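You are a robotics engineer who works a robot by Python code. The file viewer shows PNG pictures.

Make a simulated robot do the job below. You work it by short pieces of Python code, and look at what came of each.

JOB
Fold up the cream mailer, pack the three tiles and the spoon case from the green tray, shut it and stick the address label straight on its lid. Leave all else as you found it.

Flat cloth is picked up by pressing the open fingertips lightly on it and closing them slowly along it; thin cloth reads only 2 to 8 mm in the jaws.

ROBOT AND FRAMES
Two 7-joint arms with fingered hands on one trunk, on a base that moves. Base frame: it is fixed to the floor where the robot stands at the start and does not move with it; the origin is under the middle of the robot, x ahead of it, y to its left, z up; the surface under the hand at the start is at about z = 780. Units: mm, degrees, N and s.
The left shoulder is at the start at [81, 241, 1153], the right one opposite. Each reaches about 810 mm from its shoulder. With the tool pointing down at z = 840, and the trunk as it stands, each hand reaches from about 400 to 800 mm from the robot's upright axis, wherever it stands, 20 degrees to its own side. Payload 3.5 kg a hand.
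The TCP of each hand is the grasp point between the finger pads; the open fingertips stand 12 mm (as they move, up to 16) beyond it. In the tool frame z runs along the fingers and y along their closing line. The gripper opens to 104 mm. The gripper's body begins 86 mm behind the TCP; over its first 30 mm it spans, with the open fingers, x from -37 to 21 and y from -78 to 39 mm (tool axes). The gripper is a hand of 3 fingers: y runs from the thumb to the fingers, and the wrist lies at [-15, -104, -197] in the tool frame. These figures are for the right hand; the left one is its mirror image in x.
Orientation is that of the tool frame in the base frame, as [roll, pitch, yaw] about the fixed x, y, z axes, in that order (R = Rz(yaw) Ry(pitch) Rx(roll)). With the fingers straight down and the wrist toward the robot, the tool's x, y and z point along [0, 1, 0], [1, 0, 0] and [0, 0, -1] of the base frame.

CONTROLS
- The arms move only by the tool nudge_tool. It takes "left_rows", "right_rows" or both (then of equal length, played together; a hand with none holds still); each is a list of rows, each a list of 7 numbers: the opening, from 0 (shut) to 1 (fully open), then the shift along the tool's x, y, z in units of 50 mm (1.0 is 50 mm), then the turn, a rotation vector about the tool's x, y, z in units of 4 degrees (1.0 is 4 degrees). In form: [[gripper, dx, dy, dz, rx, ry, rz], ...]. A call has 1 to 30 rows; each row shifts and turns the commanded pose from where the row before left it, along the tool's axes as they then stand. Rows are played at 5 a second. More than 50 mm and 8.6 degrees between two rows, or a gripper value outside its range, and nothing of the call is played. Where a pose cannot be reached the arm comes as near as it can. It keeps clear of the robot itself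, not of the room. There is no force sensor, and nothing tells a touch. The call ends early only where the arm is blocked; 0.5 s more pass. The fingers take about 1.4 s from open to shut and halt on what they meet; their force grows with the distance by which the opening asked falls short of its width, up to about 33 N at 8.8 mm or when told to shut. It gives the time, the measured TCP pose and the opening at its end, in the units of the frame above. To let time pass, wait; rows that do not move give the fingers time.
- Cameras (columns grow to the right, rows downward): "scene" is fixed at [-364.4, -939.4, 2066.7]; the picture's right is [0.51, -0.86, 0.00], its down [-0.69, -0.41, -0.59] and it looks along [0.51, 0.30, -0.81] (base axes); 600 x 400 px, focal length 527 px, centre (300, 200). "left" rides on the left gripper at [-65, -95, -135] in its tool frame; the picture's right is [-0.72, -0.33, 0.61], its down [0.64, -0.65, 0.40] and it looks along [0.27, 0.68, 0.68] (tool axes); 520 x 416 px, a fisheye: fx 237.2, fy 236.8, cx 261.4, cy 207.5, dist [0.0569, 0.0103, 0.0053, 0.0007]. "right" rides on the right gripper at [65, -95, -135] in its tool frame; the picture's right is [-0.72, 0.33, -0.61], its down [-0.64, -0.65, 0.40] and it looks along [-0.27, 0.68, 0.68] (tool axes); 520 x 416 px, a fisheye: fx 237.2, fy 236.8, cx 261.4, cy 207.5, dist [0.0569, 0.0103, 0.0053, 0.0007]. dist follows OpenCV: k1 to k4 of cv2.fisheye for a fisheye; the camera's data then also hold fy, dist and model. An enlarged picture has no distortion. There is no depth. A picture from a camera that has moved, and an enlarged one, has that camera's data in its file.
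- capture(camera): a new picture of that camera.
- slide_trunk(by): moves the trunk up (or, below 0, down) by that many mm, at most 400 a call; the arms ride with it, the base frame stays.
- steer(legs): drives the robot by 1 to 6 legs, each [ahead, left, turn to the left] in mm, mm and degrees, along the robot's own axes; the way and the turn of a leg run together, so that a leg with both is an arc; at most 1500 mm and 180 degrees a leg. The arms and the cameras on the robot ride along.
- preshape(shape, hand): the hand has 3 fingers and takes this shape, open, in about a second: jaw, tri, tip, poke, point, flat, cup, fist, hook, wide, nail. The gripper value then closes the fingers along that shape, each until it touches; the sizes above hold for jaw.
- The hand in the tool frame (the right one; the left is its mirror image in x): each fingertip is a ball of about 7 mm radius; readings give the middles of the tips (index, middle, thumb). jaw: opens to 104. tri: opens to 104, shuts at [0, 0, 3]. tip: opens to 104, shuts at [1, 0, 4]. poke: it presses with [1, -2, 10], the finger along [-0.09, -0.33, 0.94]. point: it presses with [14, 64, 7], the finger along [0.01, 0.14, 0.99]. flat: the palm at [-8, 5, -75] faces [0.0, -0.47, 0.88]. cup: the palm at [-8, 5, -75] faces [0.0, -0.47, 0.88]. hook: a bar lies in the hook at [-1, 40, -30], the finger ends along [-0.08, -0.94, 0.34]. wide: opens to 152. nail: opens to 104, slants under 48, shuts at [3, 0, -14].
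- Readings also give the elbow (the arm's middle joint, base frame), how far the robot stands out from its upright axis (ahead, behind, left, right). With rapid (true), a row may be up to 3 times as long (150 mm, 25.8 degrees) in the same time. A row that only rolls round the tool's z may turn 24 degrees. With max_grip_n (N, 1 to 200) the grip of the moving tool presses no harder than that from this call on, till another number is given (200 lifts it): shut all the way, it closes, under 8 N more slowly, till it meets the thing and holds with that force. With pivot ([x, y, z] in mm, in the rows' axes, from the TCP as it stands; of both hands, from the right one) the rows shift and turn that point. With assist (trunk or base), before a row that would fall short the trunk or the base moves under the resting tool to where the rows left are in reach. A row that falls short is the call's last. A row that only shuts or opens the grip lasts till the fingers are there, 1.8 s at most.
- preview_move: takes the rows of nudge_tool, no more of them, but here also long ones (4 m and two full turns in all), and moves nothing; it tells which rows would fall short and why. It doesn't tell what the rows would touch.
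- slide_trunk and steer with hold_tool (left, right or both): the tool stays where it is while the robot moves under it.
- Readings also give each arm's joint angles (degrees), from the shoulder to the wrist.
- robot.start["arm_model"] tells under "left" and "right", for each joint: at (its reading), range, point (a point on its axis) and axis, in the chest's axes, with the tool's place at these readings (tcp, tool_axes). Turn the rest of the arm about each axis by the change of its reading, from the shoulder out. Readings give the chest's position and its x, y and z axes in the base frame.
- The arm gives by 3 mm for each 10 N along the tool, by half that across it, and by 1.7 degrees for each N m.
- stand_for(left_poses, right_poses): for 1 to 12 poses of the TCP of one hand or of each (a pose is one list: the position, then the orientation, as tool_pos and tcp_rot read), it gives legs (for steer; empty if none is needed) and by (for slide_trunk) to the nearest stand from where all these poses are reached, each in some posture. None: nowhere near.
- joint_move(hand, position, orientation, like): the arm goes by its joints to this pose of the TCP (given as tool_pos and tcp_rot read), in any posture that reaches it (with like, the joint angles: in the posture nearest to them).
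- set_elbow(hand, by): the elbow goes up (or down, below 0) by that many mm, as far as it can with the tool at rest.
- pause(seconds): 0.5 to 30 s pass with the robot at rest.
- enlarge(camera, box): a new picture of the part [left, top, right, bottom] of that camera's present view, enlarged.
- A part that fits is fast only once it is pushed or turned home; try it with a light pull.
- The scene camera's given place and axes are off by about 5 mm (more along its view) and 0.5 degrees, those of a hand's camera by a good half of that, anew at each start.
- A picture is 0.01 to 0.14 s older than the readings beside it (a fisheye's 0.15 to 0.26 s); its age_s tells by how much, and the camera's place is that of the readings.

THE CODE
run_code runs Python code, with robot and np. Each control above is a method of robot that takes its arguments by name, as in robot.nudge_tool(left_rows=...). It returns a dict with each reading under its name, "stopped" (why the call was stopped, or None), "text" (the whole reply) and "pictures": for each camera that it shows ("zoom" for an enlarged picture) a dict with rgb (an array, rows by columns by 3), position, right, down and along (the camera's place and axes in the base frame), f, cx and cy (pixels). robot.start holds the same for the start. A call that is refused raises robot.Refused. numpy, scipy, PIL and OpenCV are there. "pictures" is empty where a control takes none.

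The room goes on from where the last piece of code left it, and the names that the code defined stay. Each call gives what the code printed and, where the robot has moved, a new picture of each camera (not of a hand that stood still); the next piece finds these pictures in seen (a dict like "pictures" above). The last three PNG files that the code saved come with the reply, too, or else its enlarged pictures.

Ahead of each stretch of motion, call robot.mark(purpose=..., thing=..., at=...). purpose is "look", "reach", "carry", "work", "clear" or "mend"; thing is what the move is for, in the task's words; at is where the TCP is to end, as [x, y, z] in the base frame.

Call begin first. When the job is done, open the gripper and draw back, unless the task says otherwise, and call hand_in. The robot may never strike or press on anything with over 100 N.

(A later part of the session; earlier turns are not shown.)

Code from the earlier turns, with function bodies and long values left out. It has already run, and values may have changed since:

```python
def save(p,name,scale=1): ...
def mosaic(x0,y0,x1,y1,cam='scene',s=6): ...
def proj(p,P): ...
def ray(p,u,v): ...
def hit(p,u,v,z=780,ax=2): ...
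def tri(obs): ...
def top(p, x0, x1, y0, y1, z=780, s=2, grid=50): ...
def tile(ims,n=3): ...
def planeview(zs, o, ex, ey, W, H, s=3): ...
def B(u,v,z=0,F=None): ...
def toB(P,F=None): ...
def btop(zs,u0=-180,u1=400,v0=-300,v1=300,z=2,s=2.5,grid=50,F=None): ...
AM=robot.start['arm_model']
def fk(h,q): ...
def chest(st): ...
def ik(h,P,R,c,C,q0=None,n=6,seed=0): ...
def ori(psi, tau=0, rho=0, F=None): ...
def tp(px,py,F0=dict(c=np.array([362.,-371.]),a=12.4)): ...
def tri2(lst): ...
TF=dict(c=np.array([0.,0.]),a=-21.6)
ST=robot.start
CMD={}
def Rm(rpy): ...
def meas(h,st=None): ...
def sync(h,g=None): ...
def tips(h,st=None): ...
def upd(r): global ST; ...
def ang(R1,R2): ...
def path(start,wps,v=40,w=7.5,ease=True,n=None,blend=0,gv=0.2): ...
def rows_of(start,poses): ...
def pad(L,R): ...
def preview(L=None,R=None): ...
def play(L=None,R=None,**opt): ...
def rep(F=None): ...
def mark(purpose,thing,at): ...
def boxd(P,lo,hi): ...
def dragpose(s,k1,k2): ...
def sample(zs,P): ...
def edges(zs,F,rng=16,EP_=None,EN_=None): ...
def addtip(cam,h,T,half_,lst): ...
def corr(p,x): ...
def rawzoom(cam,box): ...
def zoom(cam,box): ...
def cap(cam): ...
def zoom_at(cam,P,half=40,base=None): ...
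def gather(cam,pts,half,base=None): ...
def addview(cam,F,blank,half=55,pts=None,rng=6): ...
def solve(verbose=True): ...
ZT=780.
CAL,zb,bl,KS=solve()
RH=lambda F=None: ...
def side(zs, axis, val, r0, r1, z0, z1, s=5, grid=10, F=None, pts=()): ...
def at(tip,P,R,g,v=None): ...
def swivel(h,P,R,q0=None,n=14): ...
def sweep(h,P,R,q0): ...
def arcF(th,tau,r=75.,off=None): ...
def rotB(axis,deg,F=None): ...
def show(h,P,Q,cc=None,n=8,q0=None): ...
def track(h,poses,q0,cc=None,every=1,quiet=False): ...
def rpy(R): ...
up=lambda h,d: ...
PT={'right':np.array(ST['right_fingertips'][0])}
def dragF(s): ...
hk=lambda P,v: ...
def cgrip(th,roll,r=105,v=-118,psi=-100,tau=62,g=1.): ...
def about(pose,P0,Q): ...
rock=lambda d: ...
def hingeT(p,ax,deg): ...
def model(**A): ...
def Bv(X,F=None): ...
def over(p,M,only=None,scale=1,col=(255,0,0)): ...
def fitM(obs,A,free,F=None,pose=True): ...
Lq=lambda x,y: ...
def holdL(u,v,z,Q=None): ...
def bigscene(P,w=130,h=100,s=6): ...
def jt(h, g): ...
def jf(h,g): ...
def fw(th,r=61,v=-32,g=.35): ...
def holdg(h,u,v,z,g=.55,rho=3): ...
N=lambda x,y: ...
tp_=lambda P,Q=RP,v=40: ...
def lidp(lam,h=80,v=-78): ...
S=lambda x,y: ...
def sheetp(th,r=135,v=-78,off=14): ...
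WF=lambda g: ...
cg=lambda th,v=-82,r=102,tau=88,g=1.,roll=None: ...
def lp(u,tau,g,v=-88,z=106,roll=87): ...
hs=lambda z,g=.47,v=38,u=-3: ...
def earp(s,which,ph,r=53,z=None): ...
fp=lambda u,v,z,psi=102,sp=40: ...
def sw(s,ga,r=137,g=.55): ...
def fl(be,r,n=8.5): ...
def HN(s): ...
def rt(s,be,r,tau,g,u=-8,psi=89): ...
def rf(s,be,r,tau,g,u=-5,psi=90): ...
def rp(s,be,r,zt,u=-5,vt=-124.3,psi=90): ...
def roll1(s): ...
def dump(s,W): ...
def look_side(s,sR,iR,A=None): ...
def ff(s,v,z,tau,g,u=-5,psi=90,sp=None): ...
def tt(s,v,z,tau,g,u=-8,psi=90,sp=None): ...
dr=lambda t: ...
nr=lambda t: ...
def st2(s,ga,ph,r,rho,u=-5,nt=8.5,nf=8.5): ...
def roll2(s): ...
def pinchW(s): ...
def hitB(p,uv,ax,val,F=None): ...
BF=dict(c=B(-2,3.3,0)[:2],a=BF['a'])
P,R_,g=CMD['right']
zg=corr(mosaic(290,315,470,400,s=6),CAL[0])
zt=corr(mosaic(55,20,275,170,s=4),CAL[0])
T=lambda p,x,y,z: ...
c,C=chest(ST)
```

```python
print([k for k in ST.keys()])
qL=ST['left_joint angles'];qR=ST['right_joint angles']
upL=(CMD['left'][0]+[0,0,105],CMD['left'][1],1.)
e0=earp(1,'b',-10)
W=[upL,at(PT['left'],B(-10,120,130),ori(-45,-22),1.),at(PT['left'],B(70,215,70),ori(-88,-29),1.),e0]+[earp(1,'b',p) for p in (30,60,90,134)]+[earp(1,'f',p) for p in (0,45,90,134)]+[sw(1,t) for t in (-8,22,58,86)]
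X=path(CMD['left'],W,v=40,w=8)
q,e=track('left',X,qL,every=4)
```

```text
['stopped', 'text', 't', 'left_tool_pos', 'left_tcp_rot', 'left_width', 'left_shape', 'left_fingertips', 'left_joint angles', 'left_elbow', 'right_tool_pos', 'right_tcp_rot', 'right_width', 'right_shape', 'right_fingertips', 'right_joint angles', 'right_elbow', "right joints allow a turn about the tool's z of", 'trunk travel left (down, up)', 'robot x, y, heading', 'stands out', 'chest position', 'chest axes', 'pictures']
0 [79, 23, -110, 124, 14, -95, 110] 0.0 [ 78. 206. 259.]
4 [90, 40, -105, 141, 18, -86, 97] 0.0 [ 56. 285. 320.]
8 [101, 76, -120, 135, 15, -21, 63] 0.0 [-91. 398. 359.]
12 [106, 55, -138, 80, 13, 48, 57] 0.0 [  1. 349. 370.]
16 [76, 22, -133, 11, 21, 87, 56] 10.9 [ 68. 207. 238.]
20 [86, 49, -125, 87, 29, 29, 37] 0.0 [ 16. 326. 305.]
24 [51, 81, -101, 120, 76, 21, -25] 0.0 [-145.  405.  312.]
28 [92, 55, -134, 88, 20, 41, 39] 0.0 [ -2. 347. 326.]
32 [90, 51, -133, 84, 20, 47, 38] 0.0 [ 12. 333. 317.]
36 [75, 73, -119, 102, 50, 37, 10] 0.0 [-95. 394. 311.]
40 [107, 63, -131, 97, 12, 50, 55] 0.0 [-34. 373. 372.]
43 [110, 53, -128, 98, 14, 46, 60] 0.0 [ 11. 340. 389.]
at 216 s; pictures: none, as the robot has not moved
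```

```python
BF0=BF
BF=dict(c=toB(np.r_[BF0['c'],ZT],TF)[:2],a=0);BF=dict(c=B(205,-276,0,TF)[:2],a=BF0['a'])
def leftseq(): return [earp(1,'b',p) for p in (-10,30,60,90,134)]+[earp(1,'f',p) for p in (0,45,90,134)]+[sw(1,t) for t in (-8,22,58,86)]+[rt(1,48,45,-45,.3),ff(1,-137,118,-58,.55)]+roll2(1)+[tt(1,-125.5,16,-2,.115)]
show('left',*earp(1,'b',-10)[:2],n=14)
W=[upL,at(PT['left'],B(-10,230,130),ori(-45,-22),1.),at(PT['left'],B(70,230,70),ori(-88,-29),1.)]+leftseq()
X=path(CMD['left'],W,v=40,w=8)
q,e=track('left',X,qL,every=4)
print('elbow down')
q,e=track('left',leftseq(),[40,10,-10,60,100,-70,-65],every=1)
print(AM['left']['range'])
BF=BF0
```

```text
left 0.0 [68, 15, -71, 30, -43, 68, 75] [ 71. 165. 221.]
   left 0.0 [59, 5, -15, 30, 82, -82, -100] [ 59. 133. 195.]
   left 0.0 [73, -13, 92, 30, -22, -94, -121] [ 81.  75. 235.]
   left 0.0 [85, -7, 147, 30, 105, 83, 49] [ 98.  95. 268.]
   left 0.0 [81, 13, -127, 30, -164, -65, -120] [ 90. 158. 259.]
0 [79, 23, -110, 124, 14, -95, 110] 0.0 [ 78. 206. 259.]
4 [89, 35, -105, 139, 19, -88, 98] 0.0 [ 68. 266. 316.]
8 [96, 64, -115, 137, 8, -34, 75] 0.0 [-34. 372. 348.]
12 [99, 50, -123, 94, 6, 25, 66] 0.0 [ 24. 327. 351.]
16 [81, 17, -119, 35, 7, 63, 62] 0.0 [ 88. 178. 263.]
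20 [76, 33, -107, 86, 11, 11, 54] 0.0 [ 54. 253. 254.]
24 [30, 51, -73, 124, -19, -26, 59] 0.0 [-109.  330.  177.]
28 [70, 46, -103, 102, -7, 8, 63] 0.0 [  7. 309. 250.]
32 [75, 34, -106, 86, -9, 26, 65] 0.0 [ 48. 260. 251.]
36 [33, 51, -65, 111, -9, 0, 51] 0.0 [-95. 331. 184.]
40 [77, 53, -95, 110, -9, 16, 73] 0.0 [ -2. 336. 287.]
44 [82, 31, -96, 94, -9, 25, 78] 0.0 [ 71. 245. 286.]
48 [67, 34, -87, 82, -6, 43, 62] 0.0 [ 34. 260. 227.]
52 [99, 21, -120, 90, -14, 19, 92] 0.0 [102. 200. 354.]
56 [110, 6, -138, 87, -13, 16, 104] 0.0 [114. 126. 403.]
elbow down
0 [59, 7, -22, 30, 89, -80, -100] 0.0 [ 59. 139. 196.]
1 [47, 12, -22, 54, 89, -79, -88] 0.0 [ 13. 165. 150.]
2 [42, 13, -23, 64, 87, -77, -83] 0.0 [ -9. 169. 133.]
3 [32, 13, -22, 80, 80, -67, -72] 0.0 [-52. 169. 106.]
4 [25, 8, -23, 88, 66, -56, -60] 0.0 [-84. 142.  88.]
5 [-18, 5, -9, 128, 46, -49, -51] 0.0 [-304.  129.   92.]
6 [3, 11, -9, 112, 63, -62, -59] 0.0 [-195.  165.   73.]
7 [21, 9, -14, 92, 72, -74, -70] 0.0 [-101.  152.   84.]
8 [33, 4, -20, 75, 76, -82, -80] 0.0 [-43. 123. 105.]
9 [-4, -3, 5, 114, 67, -61, -70] 0.0 [-230.   97.   71.]
10 [10, 4, 2, 115, 72, -75, -59] 0.0 [-159.  133.   70.]
11 [31, 2, -6, 102, 79, -88, -56] 0.0 [-51. 122. 100.]
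12 [36, -4, -12, 99, 73, -86, -53] 0.0 [-30.  86. 113.]
13 [33, -7, -13, 92, 75, -82, -62] 0.0 [-44.  69. 107.]
14 [29, -2, 1, 79, 93, -91, -82] 0.0 [-63. 101.  95.]
15 [29, -3, 0, 78, 91, -90, -83] 0.0 [-63.  94.  95.]
16 [29, -4, -5, 84, 83, -87, -76] 0.0 [-60.  91.  97.]
17 [32, -4, -12, 89, 71, -86, -66] 0.0 [-48.  88. 103.]
18 [36, -4, -19, 90, 59, -88, -58] 0.0 [-32.  82. 113.]
19 [39, -5, -24, 90, 52, -90, -53] 0.0 [-20.  76. 121.]
20 [40, -5, -27, 89, 48, -92, -51] 0.0 [-13.  74. 126.]
21 [42, -5, -29, 87, 45, -93, -49] 0.0 [ -7.  72. 131.]
22 [40, -3, -29, 87, 45, -91, -51] 0.0 [-14.  81. 124.]
[[-66.0, 170.0], [-23.0, 147.0], [-147.0, 147.0], [2.0, 144.0], [-164.0, 164.0], [-115.0, 115.0], [-172.0, 172.0]]
at 216 s; pictures: none, as the robot has not moved
```

```python
BFn=dict(c=B(205,-276,0,TF)[:2],a=BF0['a'])
BF=BFn
pre=at(PT['left'],B(62,235,75),ori(-84,-29),1.)
BF=BF0
q1,_=track('left',path(CMD['left'],[upL]),qL,quiet=True);q2,_=track('left',[pre],[45,12,-22,60,89,-79,-88],quiet=True)
print(q1.round(),q2.round())
c,C=chest(ST)
for s in np.linspace(0,1,9):
    p,Rr,pts=fk('left',q1+(q2-q1)*s);P=c+C@p;Q=C@Rr
    print(round(s,2),'tip',toB(P+Q@PT['left'],BFn).round(),'tcp',toB(P,BFn).round(),'cam',toB(P+Q@[-65,-95,-135],BFn).round(),'wr',toB(c+C@pts[5],TF).round(),'el',toB(c+C@pts[3],TF).round())
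```

```text
[  87.   24. -100.  133.   27. -103.  106.] [ 45.  22. -17.  68.  92. -83. -78.]
0.0 tip [ 14. 190. 116.] tcp [-49. 202. 105.] cam [-164.  134.  221.] wr [ 21. -60. 281.] el [ 91. 210. 303.]
0.12 tip [ 24. 180.  95.] tcp [-37. 203.  96.] cam [-144.  133.  219.] wr [ 64. -70. 293.] el [ 86. 208. 282.]
0.25 tip [ 27. 173.  77.] tcp [-27. 206.  91.] cam [-123.  145.  227.] wr [110. -68. 303.] el [ 79. 207. 262.]
0.38 tip [ 25. 167.  67.] tcp [-17. 211.  88.] cam [-101.  172.  239.] wr [158. -50. 309.] el [ 70. 207. 242.]
0.5 tip [ 23. 165.  63.] tcp [ -5. 219.  84.] cam [-76. 212. 247.] wr [202. -18. 304.] el [ 59. 208. 223.]
0.62 tip [ 24. 167.  67.] tcp [  9. 229.  78.] cam [-50. 265. 242.] wr [241.  26. 288.] el [ 46. 209. 204.]
0.75 tip [ 32. 178.  73.] tcp [ 27. 243.  70.] cam [-28. 324. 218.] wr [268.  81. 259.] el [ 31. 211. 186.]
0.88 tip [ 45. 201.  77.] tcp [ 48. 262.  59.] cam [-14. 382. 174.] wr [280. 141. 218.] el [ 15. 214. 170.]
1.0 tip [ 62. 235.  75.] tcp [ 70. 291.  44.] cam [-11. 432. 116.] wr [275. 202. 166.] el [ -4. 217. 154.]
at 216 s; pictures: none, as the robot has not moved
```

```python
g0=at(np.array([0,0,3.5]),B(2,-112.5,36),ori(90,0),.5)
mark('reach','right side wall of the mailer',g0[0])
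Lp=path(CMD['left'],[(CMD['left'][0]+[0,0,108],CMD['left'][1],.47)],v=30)
Rp=[(g0[0],g0[1],.4),(g0[0],g0[1],.27),(g0[0],g0[1],.14)]+[(g0[0],g0[1],0.)]*(len(Lp)-3)
r=play(L=Lp,R=Rp,max_grip_n=12);rep(BF)
d=B(0,-170,0,TF)-B(0,0,0,TF)
mark('carry','the mailer',g0[0]+d)
r=play(R=path(CMD['right'],[(g0[0]+d,g0[1],0.)],v=28))
BF=dict(c=BF['c']+d[:2],a=BF['a']);rep(BF)
zs=bigscene(B(0,40,40),w=150,h=130,s=6);pl=cap('left');pr=cap('right')
M=model(front=91,back=89,lid=2,efR=89,ebR=89,sR=90,iR=180)
save(over(zs,M),'a.png');save(tile([over(pl,M,scale=1.8),over(pr,M,scale=1.8)],2),'b.png')
```

```text
left tcpB [-47.9  28.5 108.1] err [-0.9 -3.   0.6] 0.1deg w 72.1 q [87, 23, -99, 133, 27, -104, 106]
   tips [[-4.7, 23.4, 111.4], [-5.0, 40.8, 111.1], [-90.3, 26.6, 98.2]] tool [[-6.0, 43.0, 4.2], [11.4, 43.0, 4.6], [-1.0, -43.6, 2.4]]
right tcpB [   2.4 -112.3   39.7] err [0.4 0.2 0.2] 0.8deg w 0.8 q [43, 22, -33, 98, 66, -88, -47]
   tips [[-4.8, -105.8, 35.2], [13.6, -105.0, 36.7], [2.2, -124.3, 36.5]] tool [[7.3, 6.5, 4.5], [-11.1, 7.4, 3.1], [0.1, -12.0, 3.1]]
left tcpB [-49.8 198.6 108. ] err [-1.  -2.9  0.5] 0.3deg w 72.1 q [87, 23, -99, 133, 27, -104, 106]
   tips [[-6.6, 193.6, 111.3], [-6.9, 211.0, 111.0], [-92.3, 196.7, 98.1]] tool [[-6.0, 43.0, 4.2], [11.4, 43.0, 4.6], [-1.0, -43.6, 2.4]]
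right tcpB [   0.3 -112.    39.4] err [-1.7  0.5 -0.1] 0.6deg w 0.7 q [37, 41, -20, 93, 82, -91, -66]
   tips [[-5.8, -105.2, 34.8], [11.5, -102.8, 35.0], [0.1, -123.9, 36.2]] tool [[6.1, 6.7, 4.6], [-11.2, 9.2, 4.5], [0.1, -12.0, 3.1]]
at 220 s; pictures: scene, right, left, a.png, b.png
```

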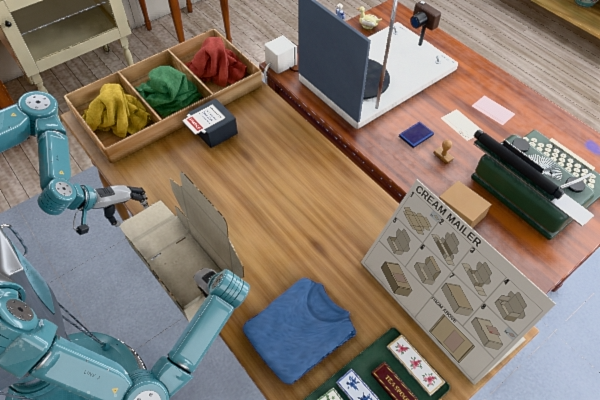

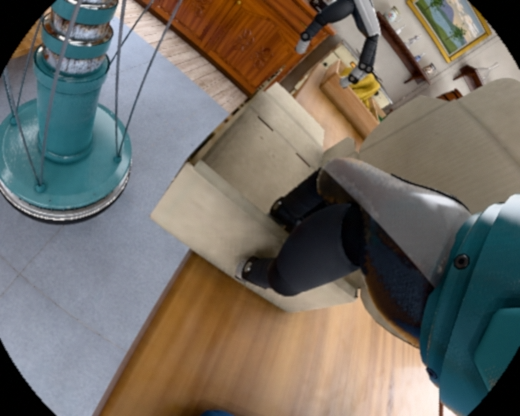

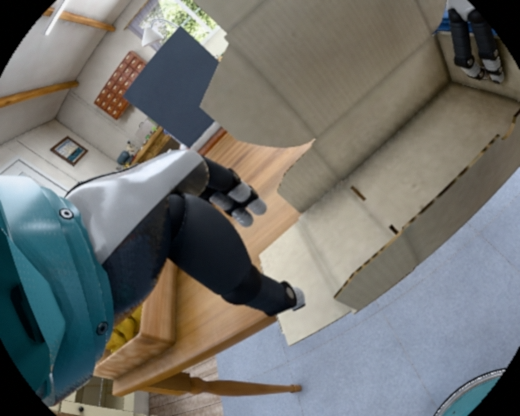

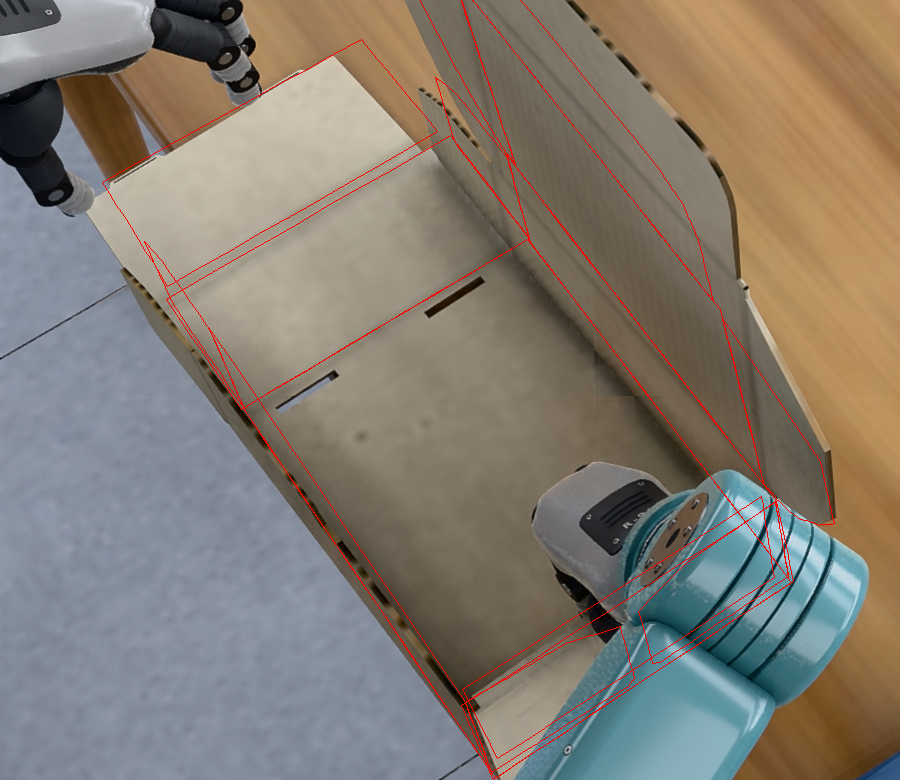

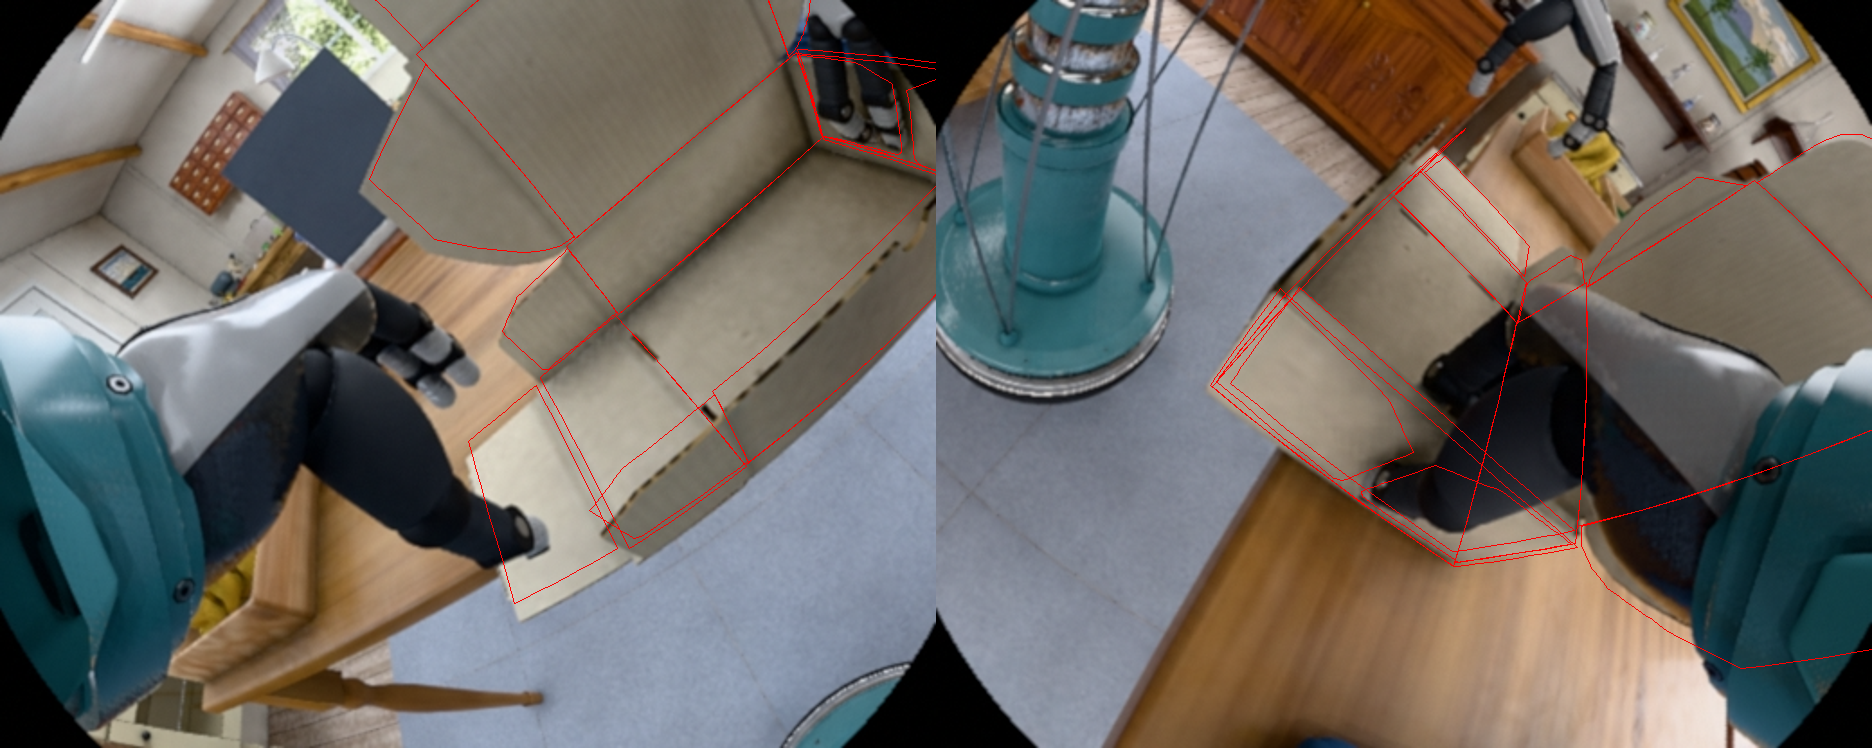

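```python
za=zoom_at('left',B(10,-100,30),45);zb=zoom_at('left',B(-75,190,30),60);zc=zoom_at('left',B(75,190,50),60)
save(tile([za,zb,zc],3),'a.png',1.2)
```

```text
at 220 s; pictures: a.png
```

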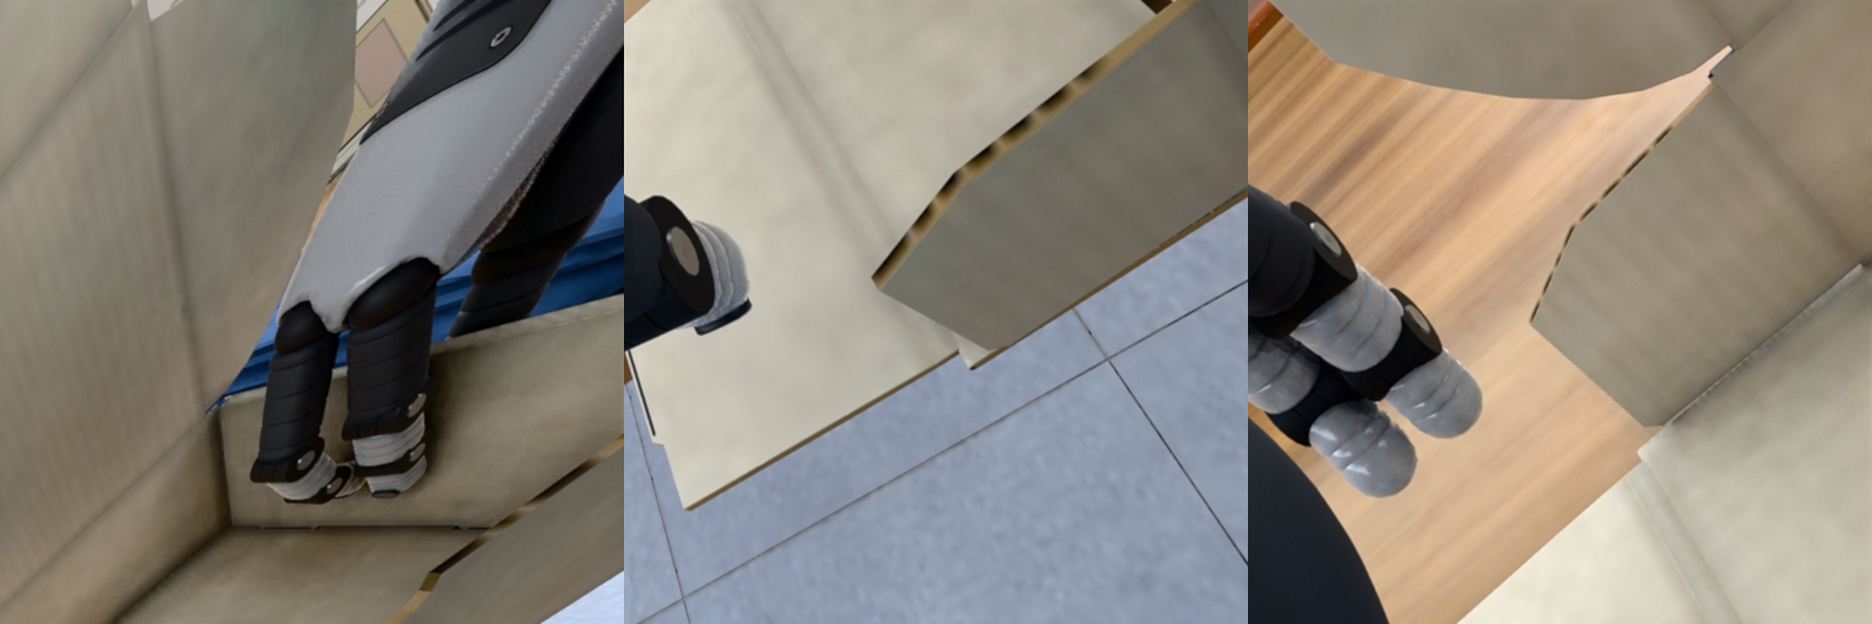

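```python
f=lambda x,y,o,s=1.2:np.array([x-o,y])/s
obs=[(zb,'iL',1,f(688,510,624)),(zb,'sL',1,f(972,370,624)),(zb,'efL',3,f(877,284,624)),(zb,'efL',4,f(955,182,624)),(zc,'ebL',3,f(1533,322,1248)),(zc,'ebL',4,f(1572,228,1248)),(zc,'sL',2,f(1638,456,1248)),(zc,'wL',5,f(1335,62,1248)),(zc,'back',2,f(1712,76,1248)),
 (zs,'iL',2,f(333,56,0,1)),(zs,'ebL',3,f(420,90,0,1)),(zs,'efL',3,f(122,270,0,1)),(zs,'wR',6,f(828,450,0,1)),(zs,'wR',5,f(833,520,0,1)),(pr,'sR',0,f(1209,385,936,1.8)),(pr,'sR',3,f(1450,560,936,1.8)),(za,'back',1,f(215,405,0))]
A_,F_=fitM(obs,dict(front=91,back=89,lid=2,efR=89,ebR=89,sR=90,iR=180),['front','back','lid','efL','ebL','wL','wR'])
print(toB(np.r_[F_['c'],ZT],TF),F_['a']-TF['a'])
```

```text
pose [-4.7  2.8] 2.1 {'front': 88.8, 'back': 82.6, 'lid': 8.5, 'efR': 89, 'ebR': 89, 'sR': 90, 'iR': 180, 'efL': -0.5, 'ebL': 4.6, 'wL': 6.1, 'wR': 5.6} res [1.2 1.3 0.4 1.1 0.9 3.1 3.1 2.3 4.3 4.9 6.5 6.2 3.5 4.3 0.4 3.8 2.3]
[ 200.55008511 -272.93440272    0.        ] 1.5323132035022837
at 220 s; pictures: none, as the robot has not moved
```

```python
BF=F_
hr=lambda z,g=.88,v=-52,u=5:ff(-1,v,z,8,g,u)
P,R_,g=CMD['right']
Rp=[(P,R_,.15),(P,R_,.29)]+path((P,R_,.29),[ff(-1,-62,30,4,.72,5),hr(16)],v=20,gv=.14,ease=False)+path(hr(16),[hr(3.5)],v=6,ease=False)
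mark('reach','floor of the mailer, to hold it',hr(3.5)[0])
r=play(R=Rp,max_grip_n=200);rep(BF)
pre=at(PT['left'],B(70,240,110),ori(-84,-29),1.)
mark('reach','left back ear of the mailer',earp(1,'b',-8)[0])
upd(robot.preshape(shape='point',hand='left'))
q2,_=track('left',[pre],[45,12,-22,60,89,-79,-88],quiet=True);print(q2.round())
upd(robot.joint_move(hand='left',position=pre[0].tolist(),orientation=list(map(float,rpy(pre[1]))),like=q2.tolist()))
CMD['left']=list(pre);rep(BF)
A_.update(wR=3)
zs=bigscene(B(0,60,40),w=150,h=130,s=6);pl=cap('left');pr=cap('right');M=model(**A_)
save(over(zs,M),'a.png');save(tile([over(pl,M,scale=1.8),over(pr,M,scale=1.8)],2),'b.png')
```

```text
left tcpB [-39.7 198.1 108.3] err [-3.  -2.1  0.8] 0.2deg w 72.1 q [87, 23, -99, 133, 27, -104, 106]
   tips [[3.3, 191.5, 111.6], [3.6, 208.9, 111.3], [-82.2, 197.7, 98.4]] tool [[-6.0, 43.0, 4.2], [11.4, 43.0, 4.6], [-1.0, -43.6, 2.4]]
right tcpB [   3.  -102.8   20.4] err [0.5 0.5 5.8] 1.3deg w 88.8 q [40, 39, -26, 94, 74, -92, -63]
   tips [[-2.2, -51.2, 11.0], [12.7, -53.9, 11.4], [3.0, -155.8, 24.1]] tool [[5.4, 52.4, 3.1], [-9.5, 49.7, 3.2], [-0.2, -53.0, 2.7]]
[ 43.  25. -15.  76.  92. -83. -71.]
left tcpB [ 77.2 296.7  79.2] err [-0.4  0.7  0.2] 0.3deg w 95.9 q [43, 25, -15, 77, 93, -82, -70]
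   tips [[69.4, 240.8, 110.4], [83.1, 332.4, 126.8], [61.9, 281.5, 118.1]] tool [[-13.8, 63.0, -0.8], [9.8, -7.4, -58.5], [-16.9, 30.6, -27.5]]
right tcpB [   2.6 -100.1   21. ] err [0.1 3.3 6.4] 1.7deg w 90.6 q [40, 39, -26, 94, 75, -91, -63]
   tips [[-2.6, -48.4, 11.9], [13.5, -49.8, 11.7], [2.7, -153.1, 24.3]] tool [[5.4, 52.4, 3.1], [-10.7, 51.0, 3.7], [-0.2, -53.0, 2.7]]
at 229 s; pictures: scene, right, left, a.png, b.png
```

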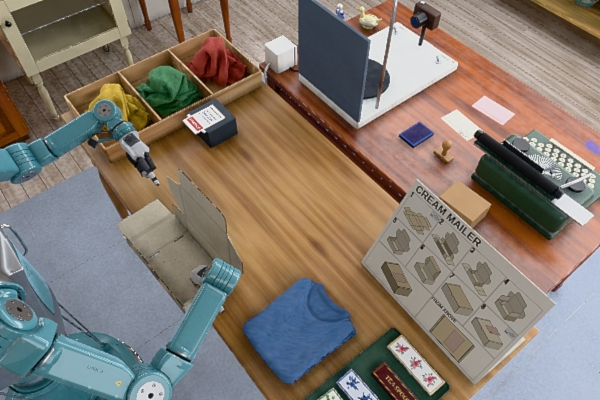

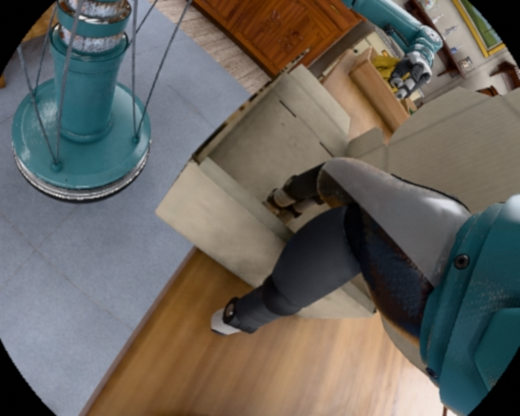

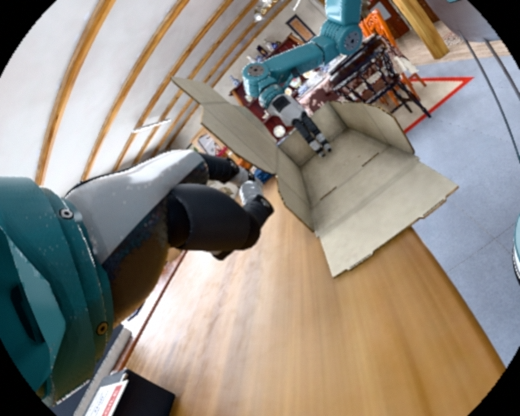

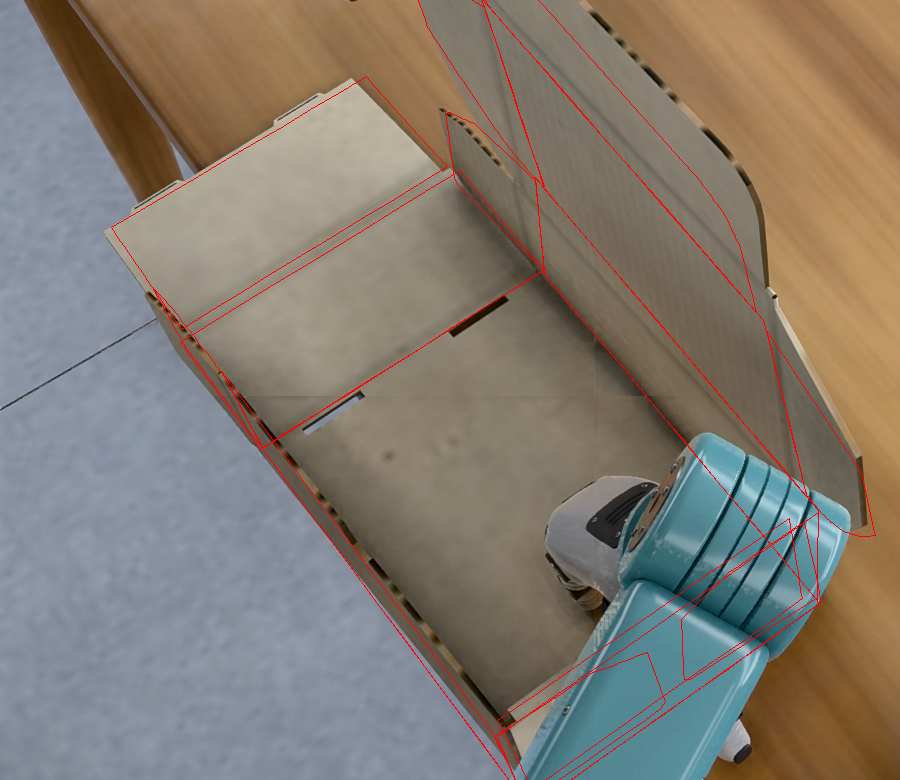

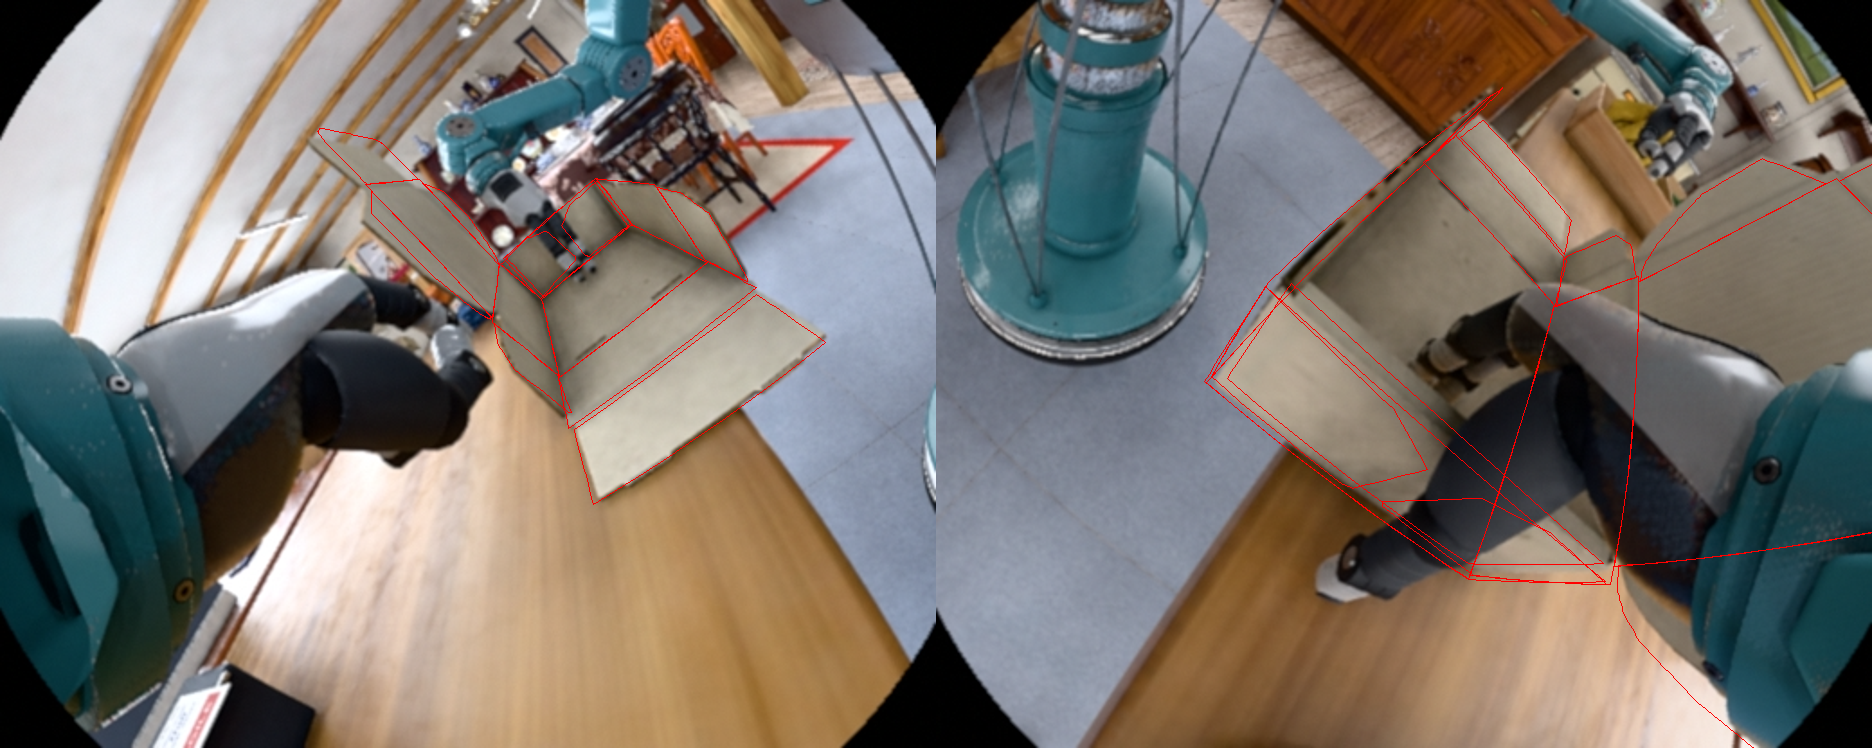

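```python
lpnt=lambda u,v,z,psi,sp=None:at(PT['left'],B(u,v,z),ori(-psi,-29),1.,sp)
W=[lpnt(96,215,45,87,35),lpnt(99,180,19,88,25)]+[earp(1,'b',p)+(16,) for p in (-8,10,30,50,70,90,105,120,134)]
Lp=path(CMD['left'],W,v=16,w=6,blend=.4)
r=preview(L=Lp);print(len(Lp))
if 'every row' in r['text']:
    mark('work','left back ear of the mailer',W[-1][0])
    r=play(L=Lp);rep(BF)
    A_.update(ebL=134)
    def look3(P=(0,60,40)):
        global zs,pl,pr
        zs=bigscene(B(*P),w=150,h=130,s=6);pl=cap('left');pr=cap('right');M=model(**A_)
        save(over(zs,M),'a.png');save(tile([over(pl,M,scale=1.8),over(pr,M,scale=1.8)],2),'b.png')
    look3()
```

```text
preview: every row is in reach
left fingertips at the last pose, as now bent (base frame): [[144.0, -261.0, 793.0], [165.0, -171.0, 809.0], [139.0, -220.0, 801.0]]
15
left tcpB [ 24.4 139.1 -17.4] err [-0.1 -0.   0.6] 0.2deg w 0.1 q [24, 12, -27, 92, 66, -51, -55]
   tips [[31.9, 83.2, 13.8], [20.4, 175.0, 30.2], [13.9, 121.0, 21.8]] tool [[-13.8, 63.0, -0.8], [9.8, -7.4, -58.5], [-16.4, 30.3, -28.1]]
right tcpB [   3.1 -102.3   20.8] err [0.6 1.  6.2] 1.8deg w 91.2 q [40, 39, -26, 94, 75, -91, -64]
   tips [[-2.0, -50.6, 11.7], [14.4, -49.7, 11.2], [3.1, -155.3, 24.1]] tool [[5.4, 52.4, 3.1], [-11.0, 53.4, 3.8], [-0.2, -53.0, 2.7]]
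at 233 s; pictures: scene, left, a.png, b.png
```

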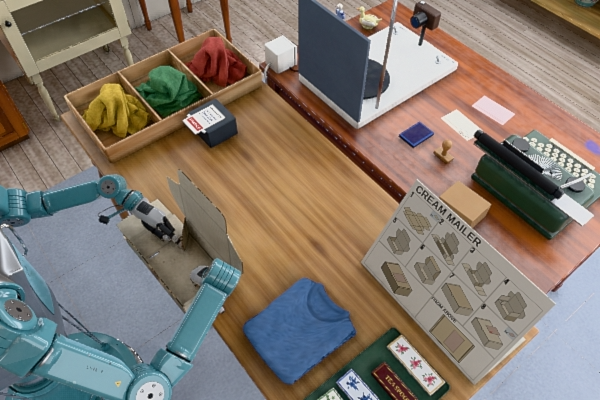

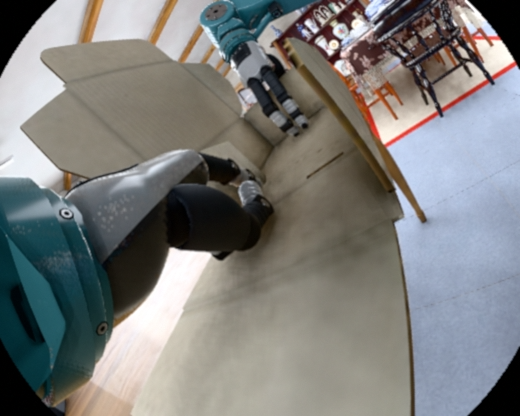

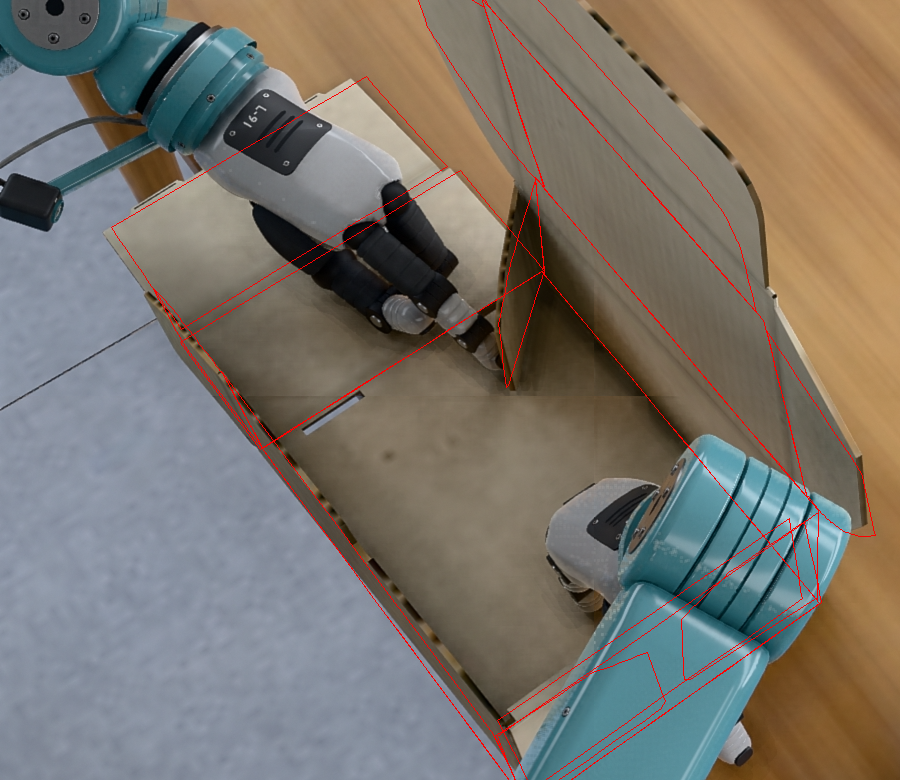

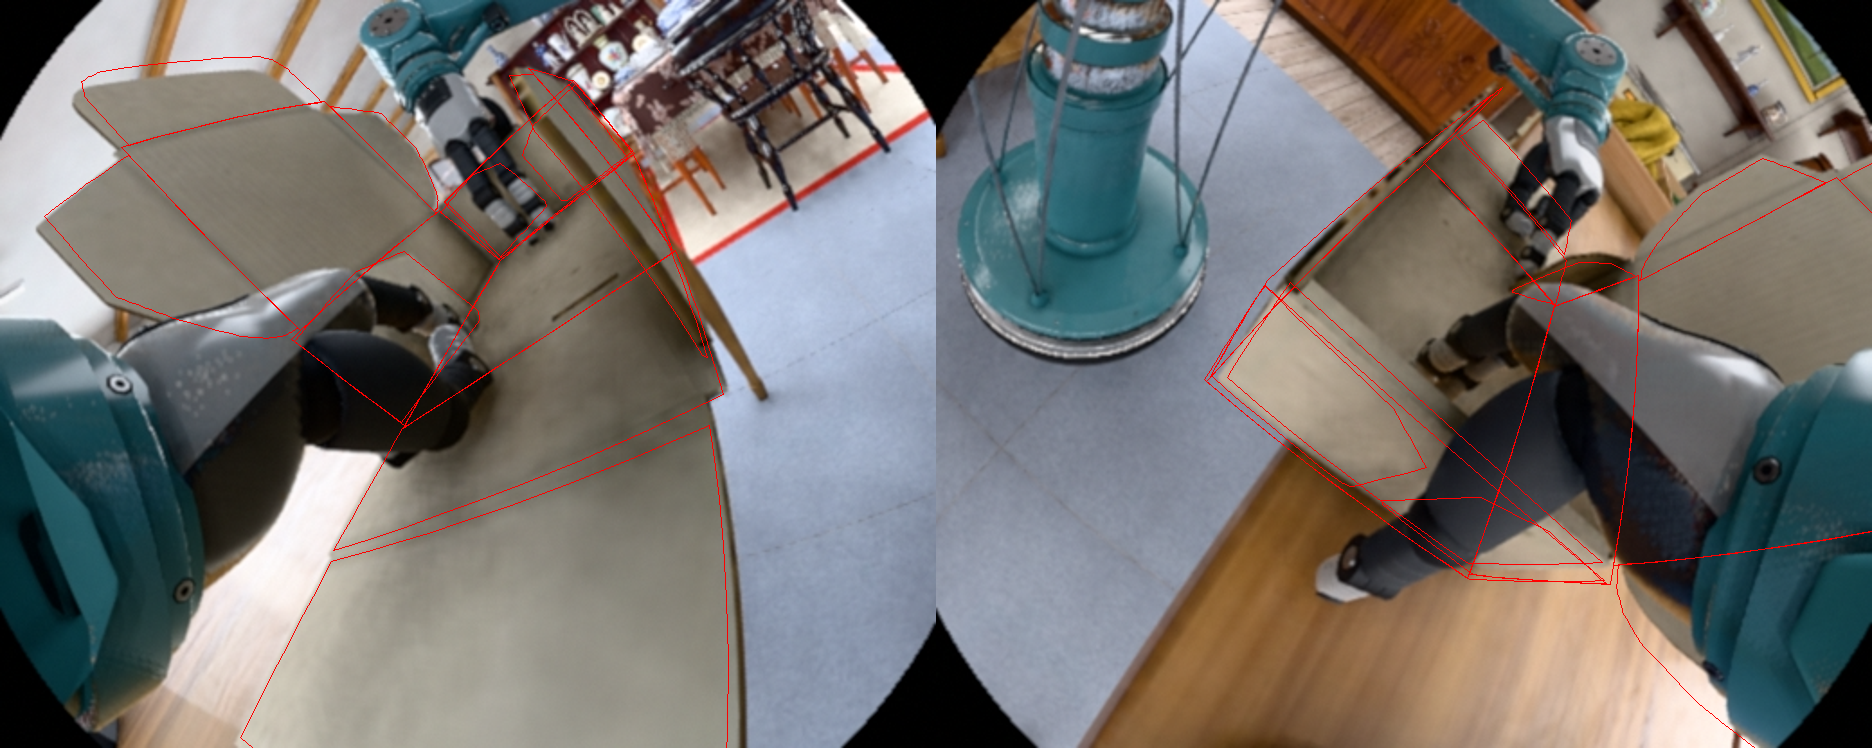

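```python
W=[earp(1,'b',112)+(20,),lpnt(20,135,20,70,30),lpnt(-20,192,24,64,35),lpnt(-62,212,24,56,35),lpnt(-94,202,20,48,30),lpnt(-99,176,17,45,22)]+[earp(1,'f',p)+(16,) for p in (-5,10,30,50,70,90,105,120,134)]
Lp=path(CMD['left'],W,v=16,w=6,blend=.4)
r=preview(L=Lp);print(len(Lp));track('left',Lp,ST['left_joint angles'],every=3)
if 'every row' in r['text']:
    mark('work','left front ear of the mailer',W[-1][0])
    r=play(L=Lp);rep(BF)
    A_.update(ebL=89,efL=134,back=87,lid=2)
    look3()
```

```text
preview: every row is in reach
left fingertips at the last pose, as now bent (base frame): [[83.0, -238.0, 793.0], [143.0, -167.0, 809.0], [98.0, -199.0, 802.0]]
21
0 [24, 13, -26, 91, 69, -53, -58] 0.0 [-90. 167.  91.]
3 [14, 23, -19, 104, 74, -54, -56] 0.0 [-142.  218.   92.]
6 [-13, 24, -8, 125, 62, -45, -49] 0.0 [-270.  227.  104.]
9 [-22, 9, -12, 130, 42, -42, -46] 0.0 [-322.  150.  102.]
12 [-6, 17, -13, 120, 57, -50, -50] 0.0 [-240.  190.   83.]
15 [12, 18, -18, 105, 72, -60, -60] 0.0 [-151.  194.   82.]
18 [28, 12, -24, 86, 80, -71, -72] 0.0 [-74. 165.  96.]
20 [32, 10, -26, 79, 81, -75, -77] 0.0 [-52. 150. 104.]
left tcpB [-14.1 137.6 -17.2] err [0.4 0.9 0.8] 0.3deg w 96.0 q [34, 13, -32, 80, 86, -71, -76]
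   tips [[-32.6, 84.5, 14.3], [-1.1, 171.6, 30.2], [-31.5, 126.4, 22.1]] tool [[-13.8, 63.0, -0.8], [9.8, -7.4, -58.5], [-16.4, 30.3, -28.1]]
right tcpB [   3.7 -102.5   20.4] err [1.2 0.9 5.8] 1.7deg w 90.6 q [40, 39, -26, 94, 75, -91, -63]
   tips [[-1.5, -50.8, 11.2], [14.6, -50.2, 11.3], [3.8, -155.4, 23.8]] tool [[5.4, 52.4, 3.1], [-10.7, 53.0, 3.2], [-0.2, -53.0, 2.7]]
at 238 s; pictures: scene, left, a.png, b.png
```

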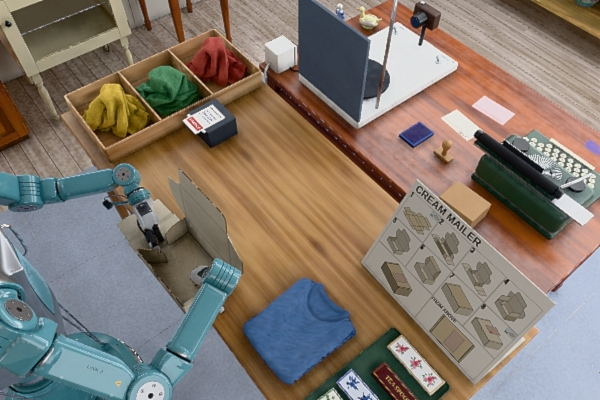

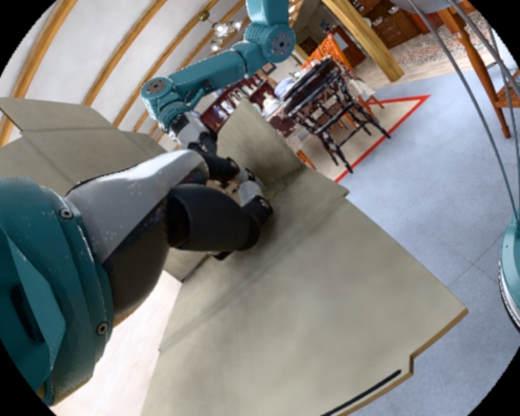

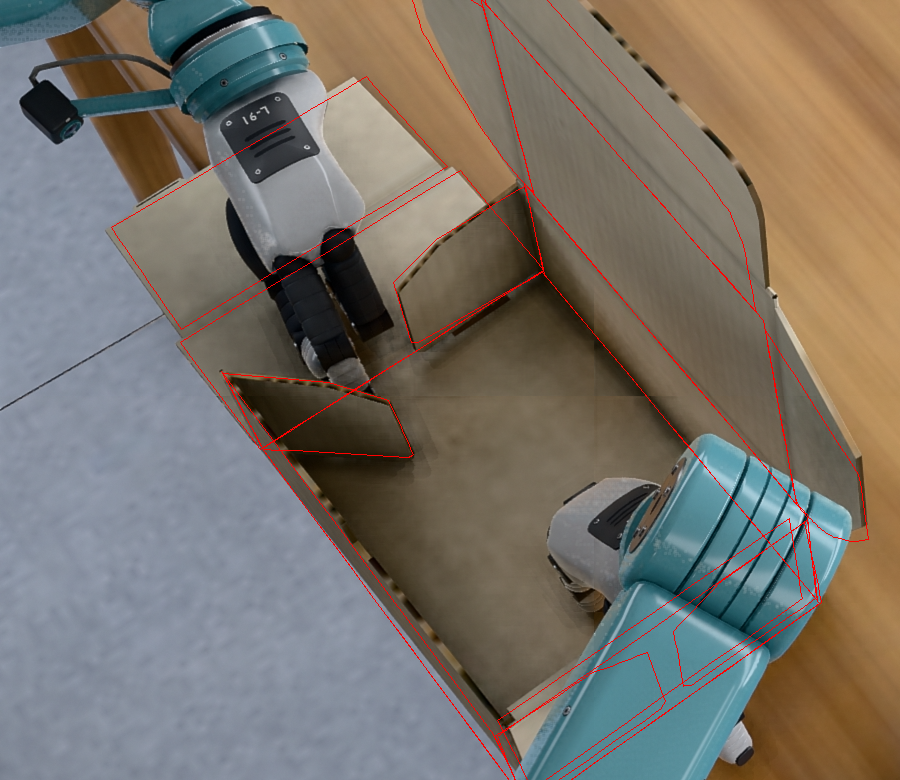

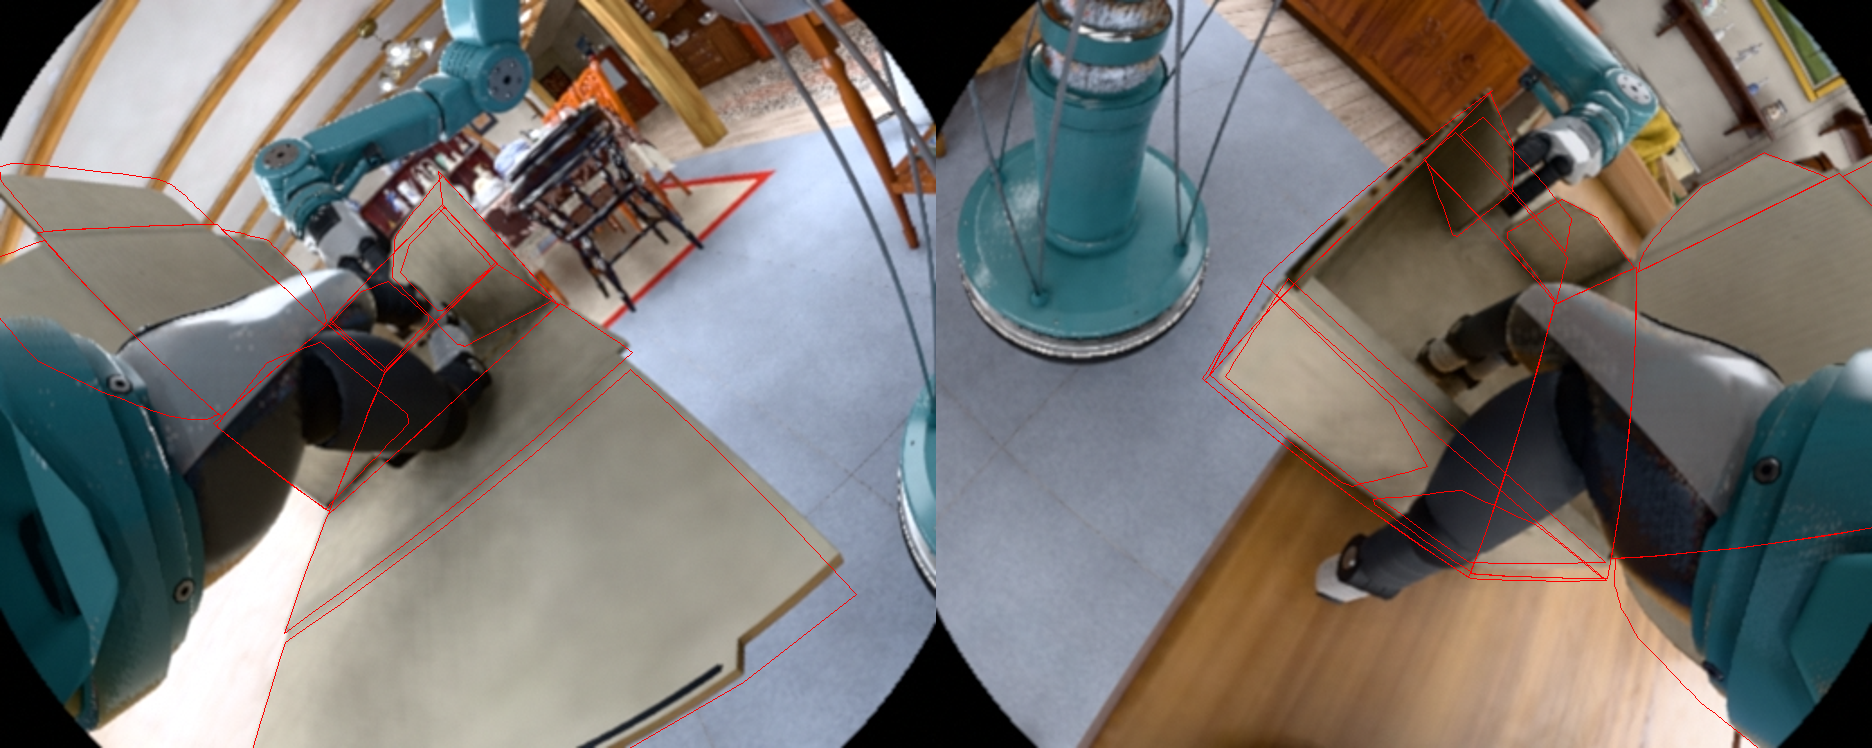

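```python
pre=at(jt('',1.),B(-103,272,-2),ori(-50,-40),1.)
W=[earp(1,'f',112)+(20,),lpnt(-25,135,22,84,30),lpnt(-35,175,50,68,35),pre]
Lp=path(CMD['left'],W,v=35,w=8,blend=.4)
r=preview(L=Lp);print(len(Lp));track('left',Lp,ST['left_joint angles'],every=3)
if 'every row' in r['text']:
    mark('reach','left side wall of the mailer',sw(1,-8)[0])
    r=play(L=Lp);upd(robot.preshape(shape='jaw',hand='left'));rep(BF)
    A_.update(ebL=90,efL=90)
    look3()
    za=zoom_at('left',B(77,150,130),60);zb=zoom_at('right',B(77,150,130),50);zc=zoom_at('scene',B(77,150,130),22);M=model(**A_)
    save(tile([over(z,M) for z in (za,zb,zc)],3),'c.png')
```

```text
preview: every row is in reach
left fingertips at the last pose, as now bent (base frame): [[101.0, -128.0, 859.0], [92.0, -35.0, 858.0], [83.0, -90.0, 859.0]]
9
0 [32, 14, -31, 82, 85, -69, -74] 0.0 [-54. 174. 108.]
3 [19, 24, -22, 102, 81, -61, -62] 0.0 [-119.  224.   99.]
6 [-3, 24, -12, 123, 69, -46, -51] 0.0 [-226.  228.   95.]
8 [-13, 20, -9, 127, 67, -38, -53] 0.0 [-272.  211.   98.]
left tcpB [-74.3 237.9  36.4] err [ 0.2 -0.1 -1.4] 0.2deg w 95.5 q [-12, 23, -10, 127, 67, -35, -52]
   tips [[-49.1, 196.9, 71.8], [-37.3, 211.4, 67.7], [-100.5, 266.9, -2.5]] tool [[-6.9, 59.3, 3.6], [11.4, 53.9, 4.5], [-1.6, -54.9, 4.6]]
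right tcpB [   4.1 -101.3   21.2] err [1.6 2.  6.6] 1.8deg w 91.9 q [40, 39, -26, 94, 75, -92, -63]
   tips [[-1.0, -49.6, 12.2], [15.0, -49.0, 10.6], [4.2, -154.3, 24.4]] tool [[5.4, 52.4, 3.1], [-10.6, 53.2, 4.9], [-0.2, -53.0, 2.7]]
at 243 s; pictures: scene, left, a.png, b.png, c.png
```

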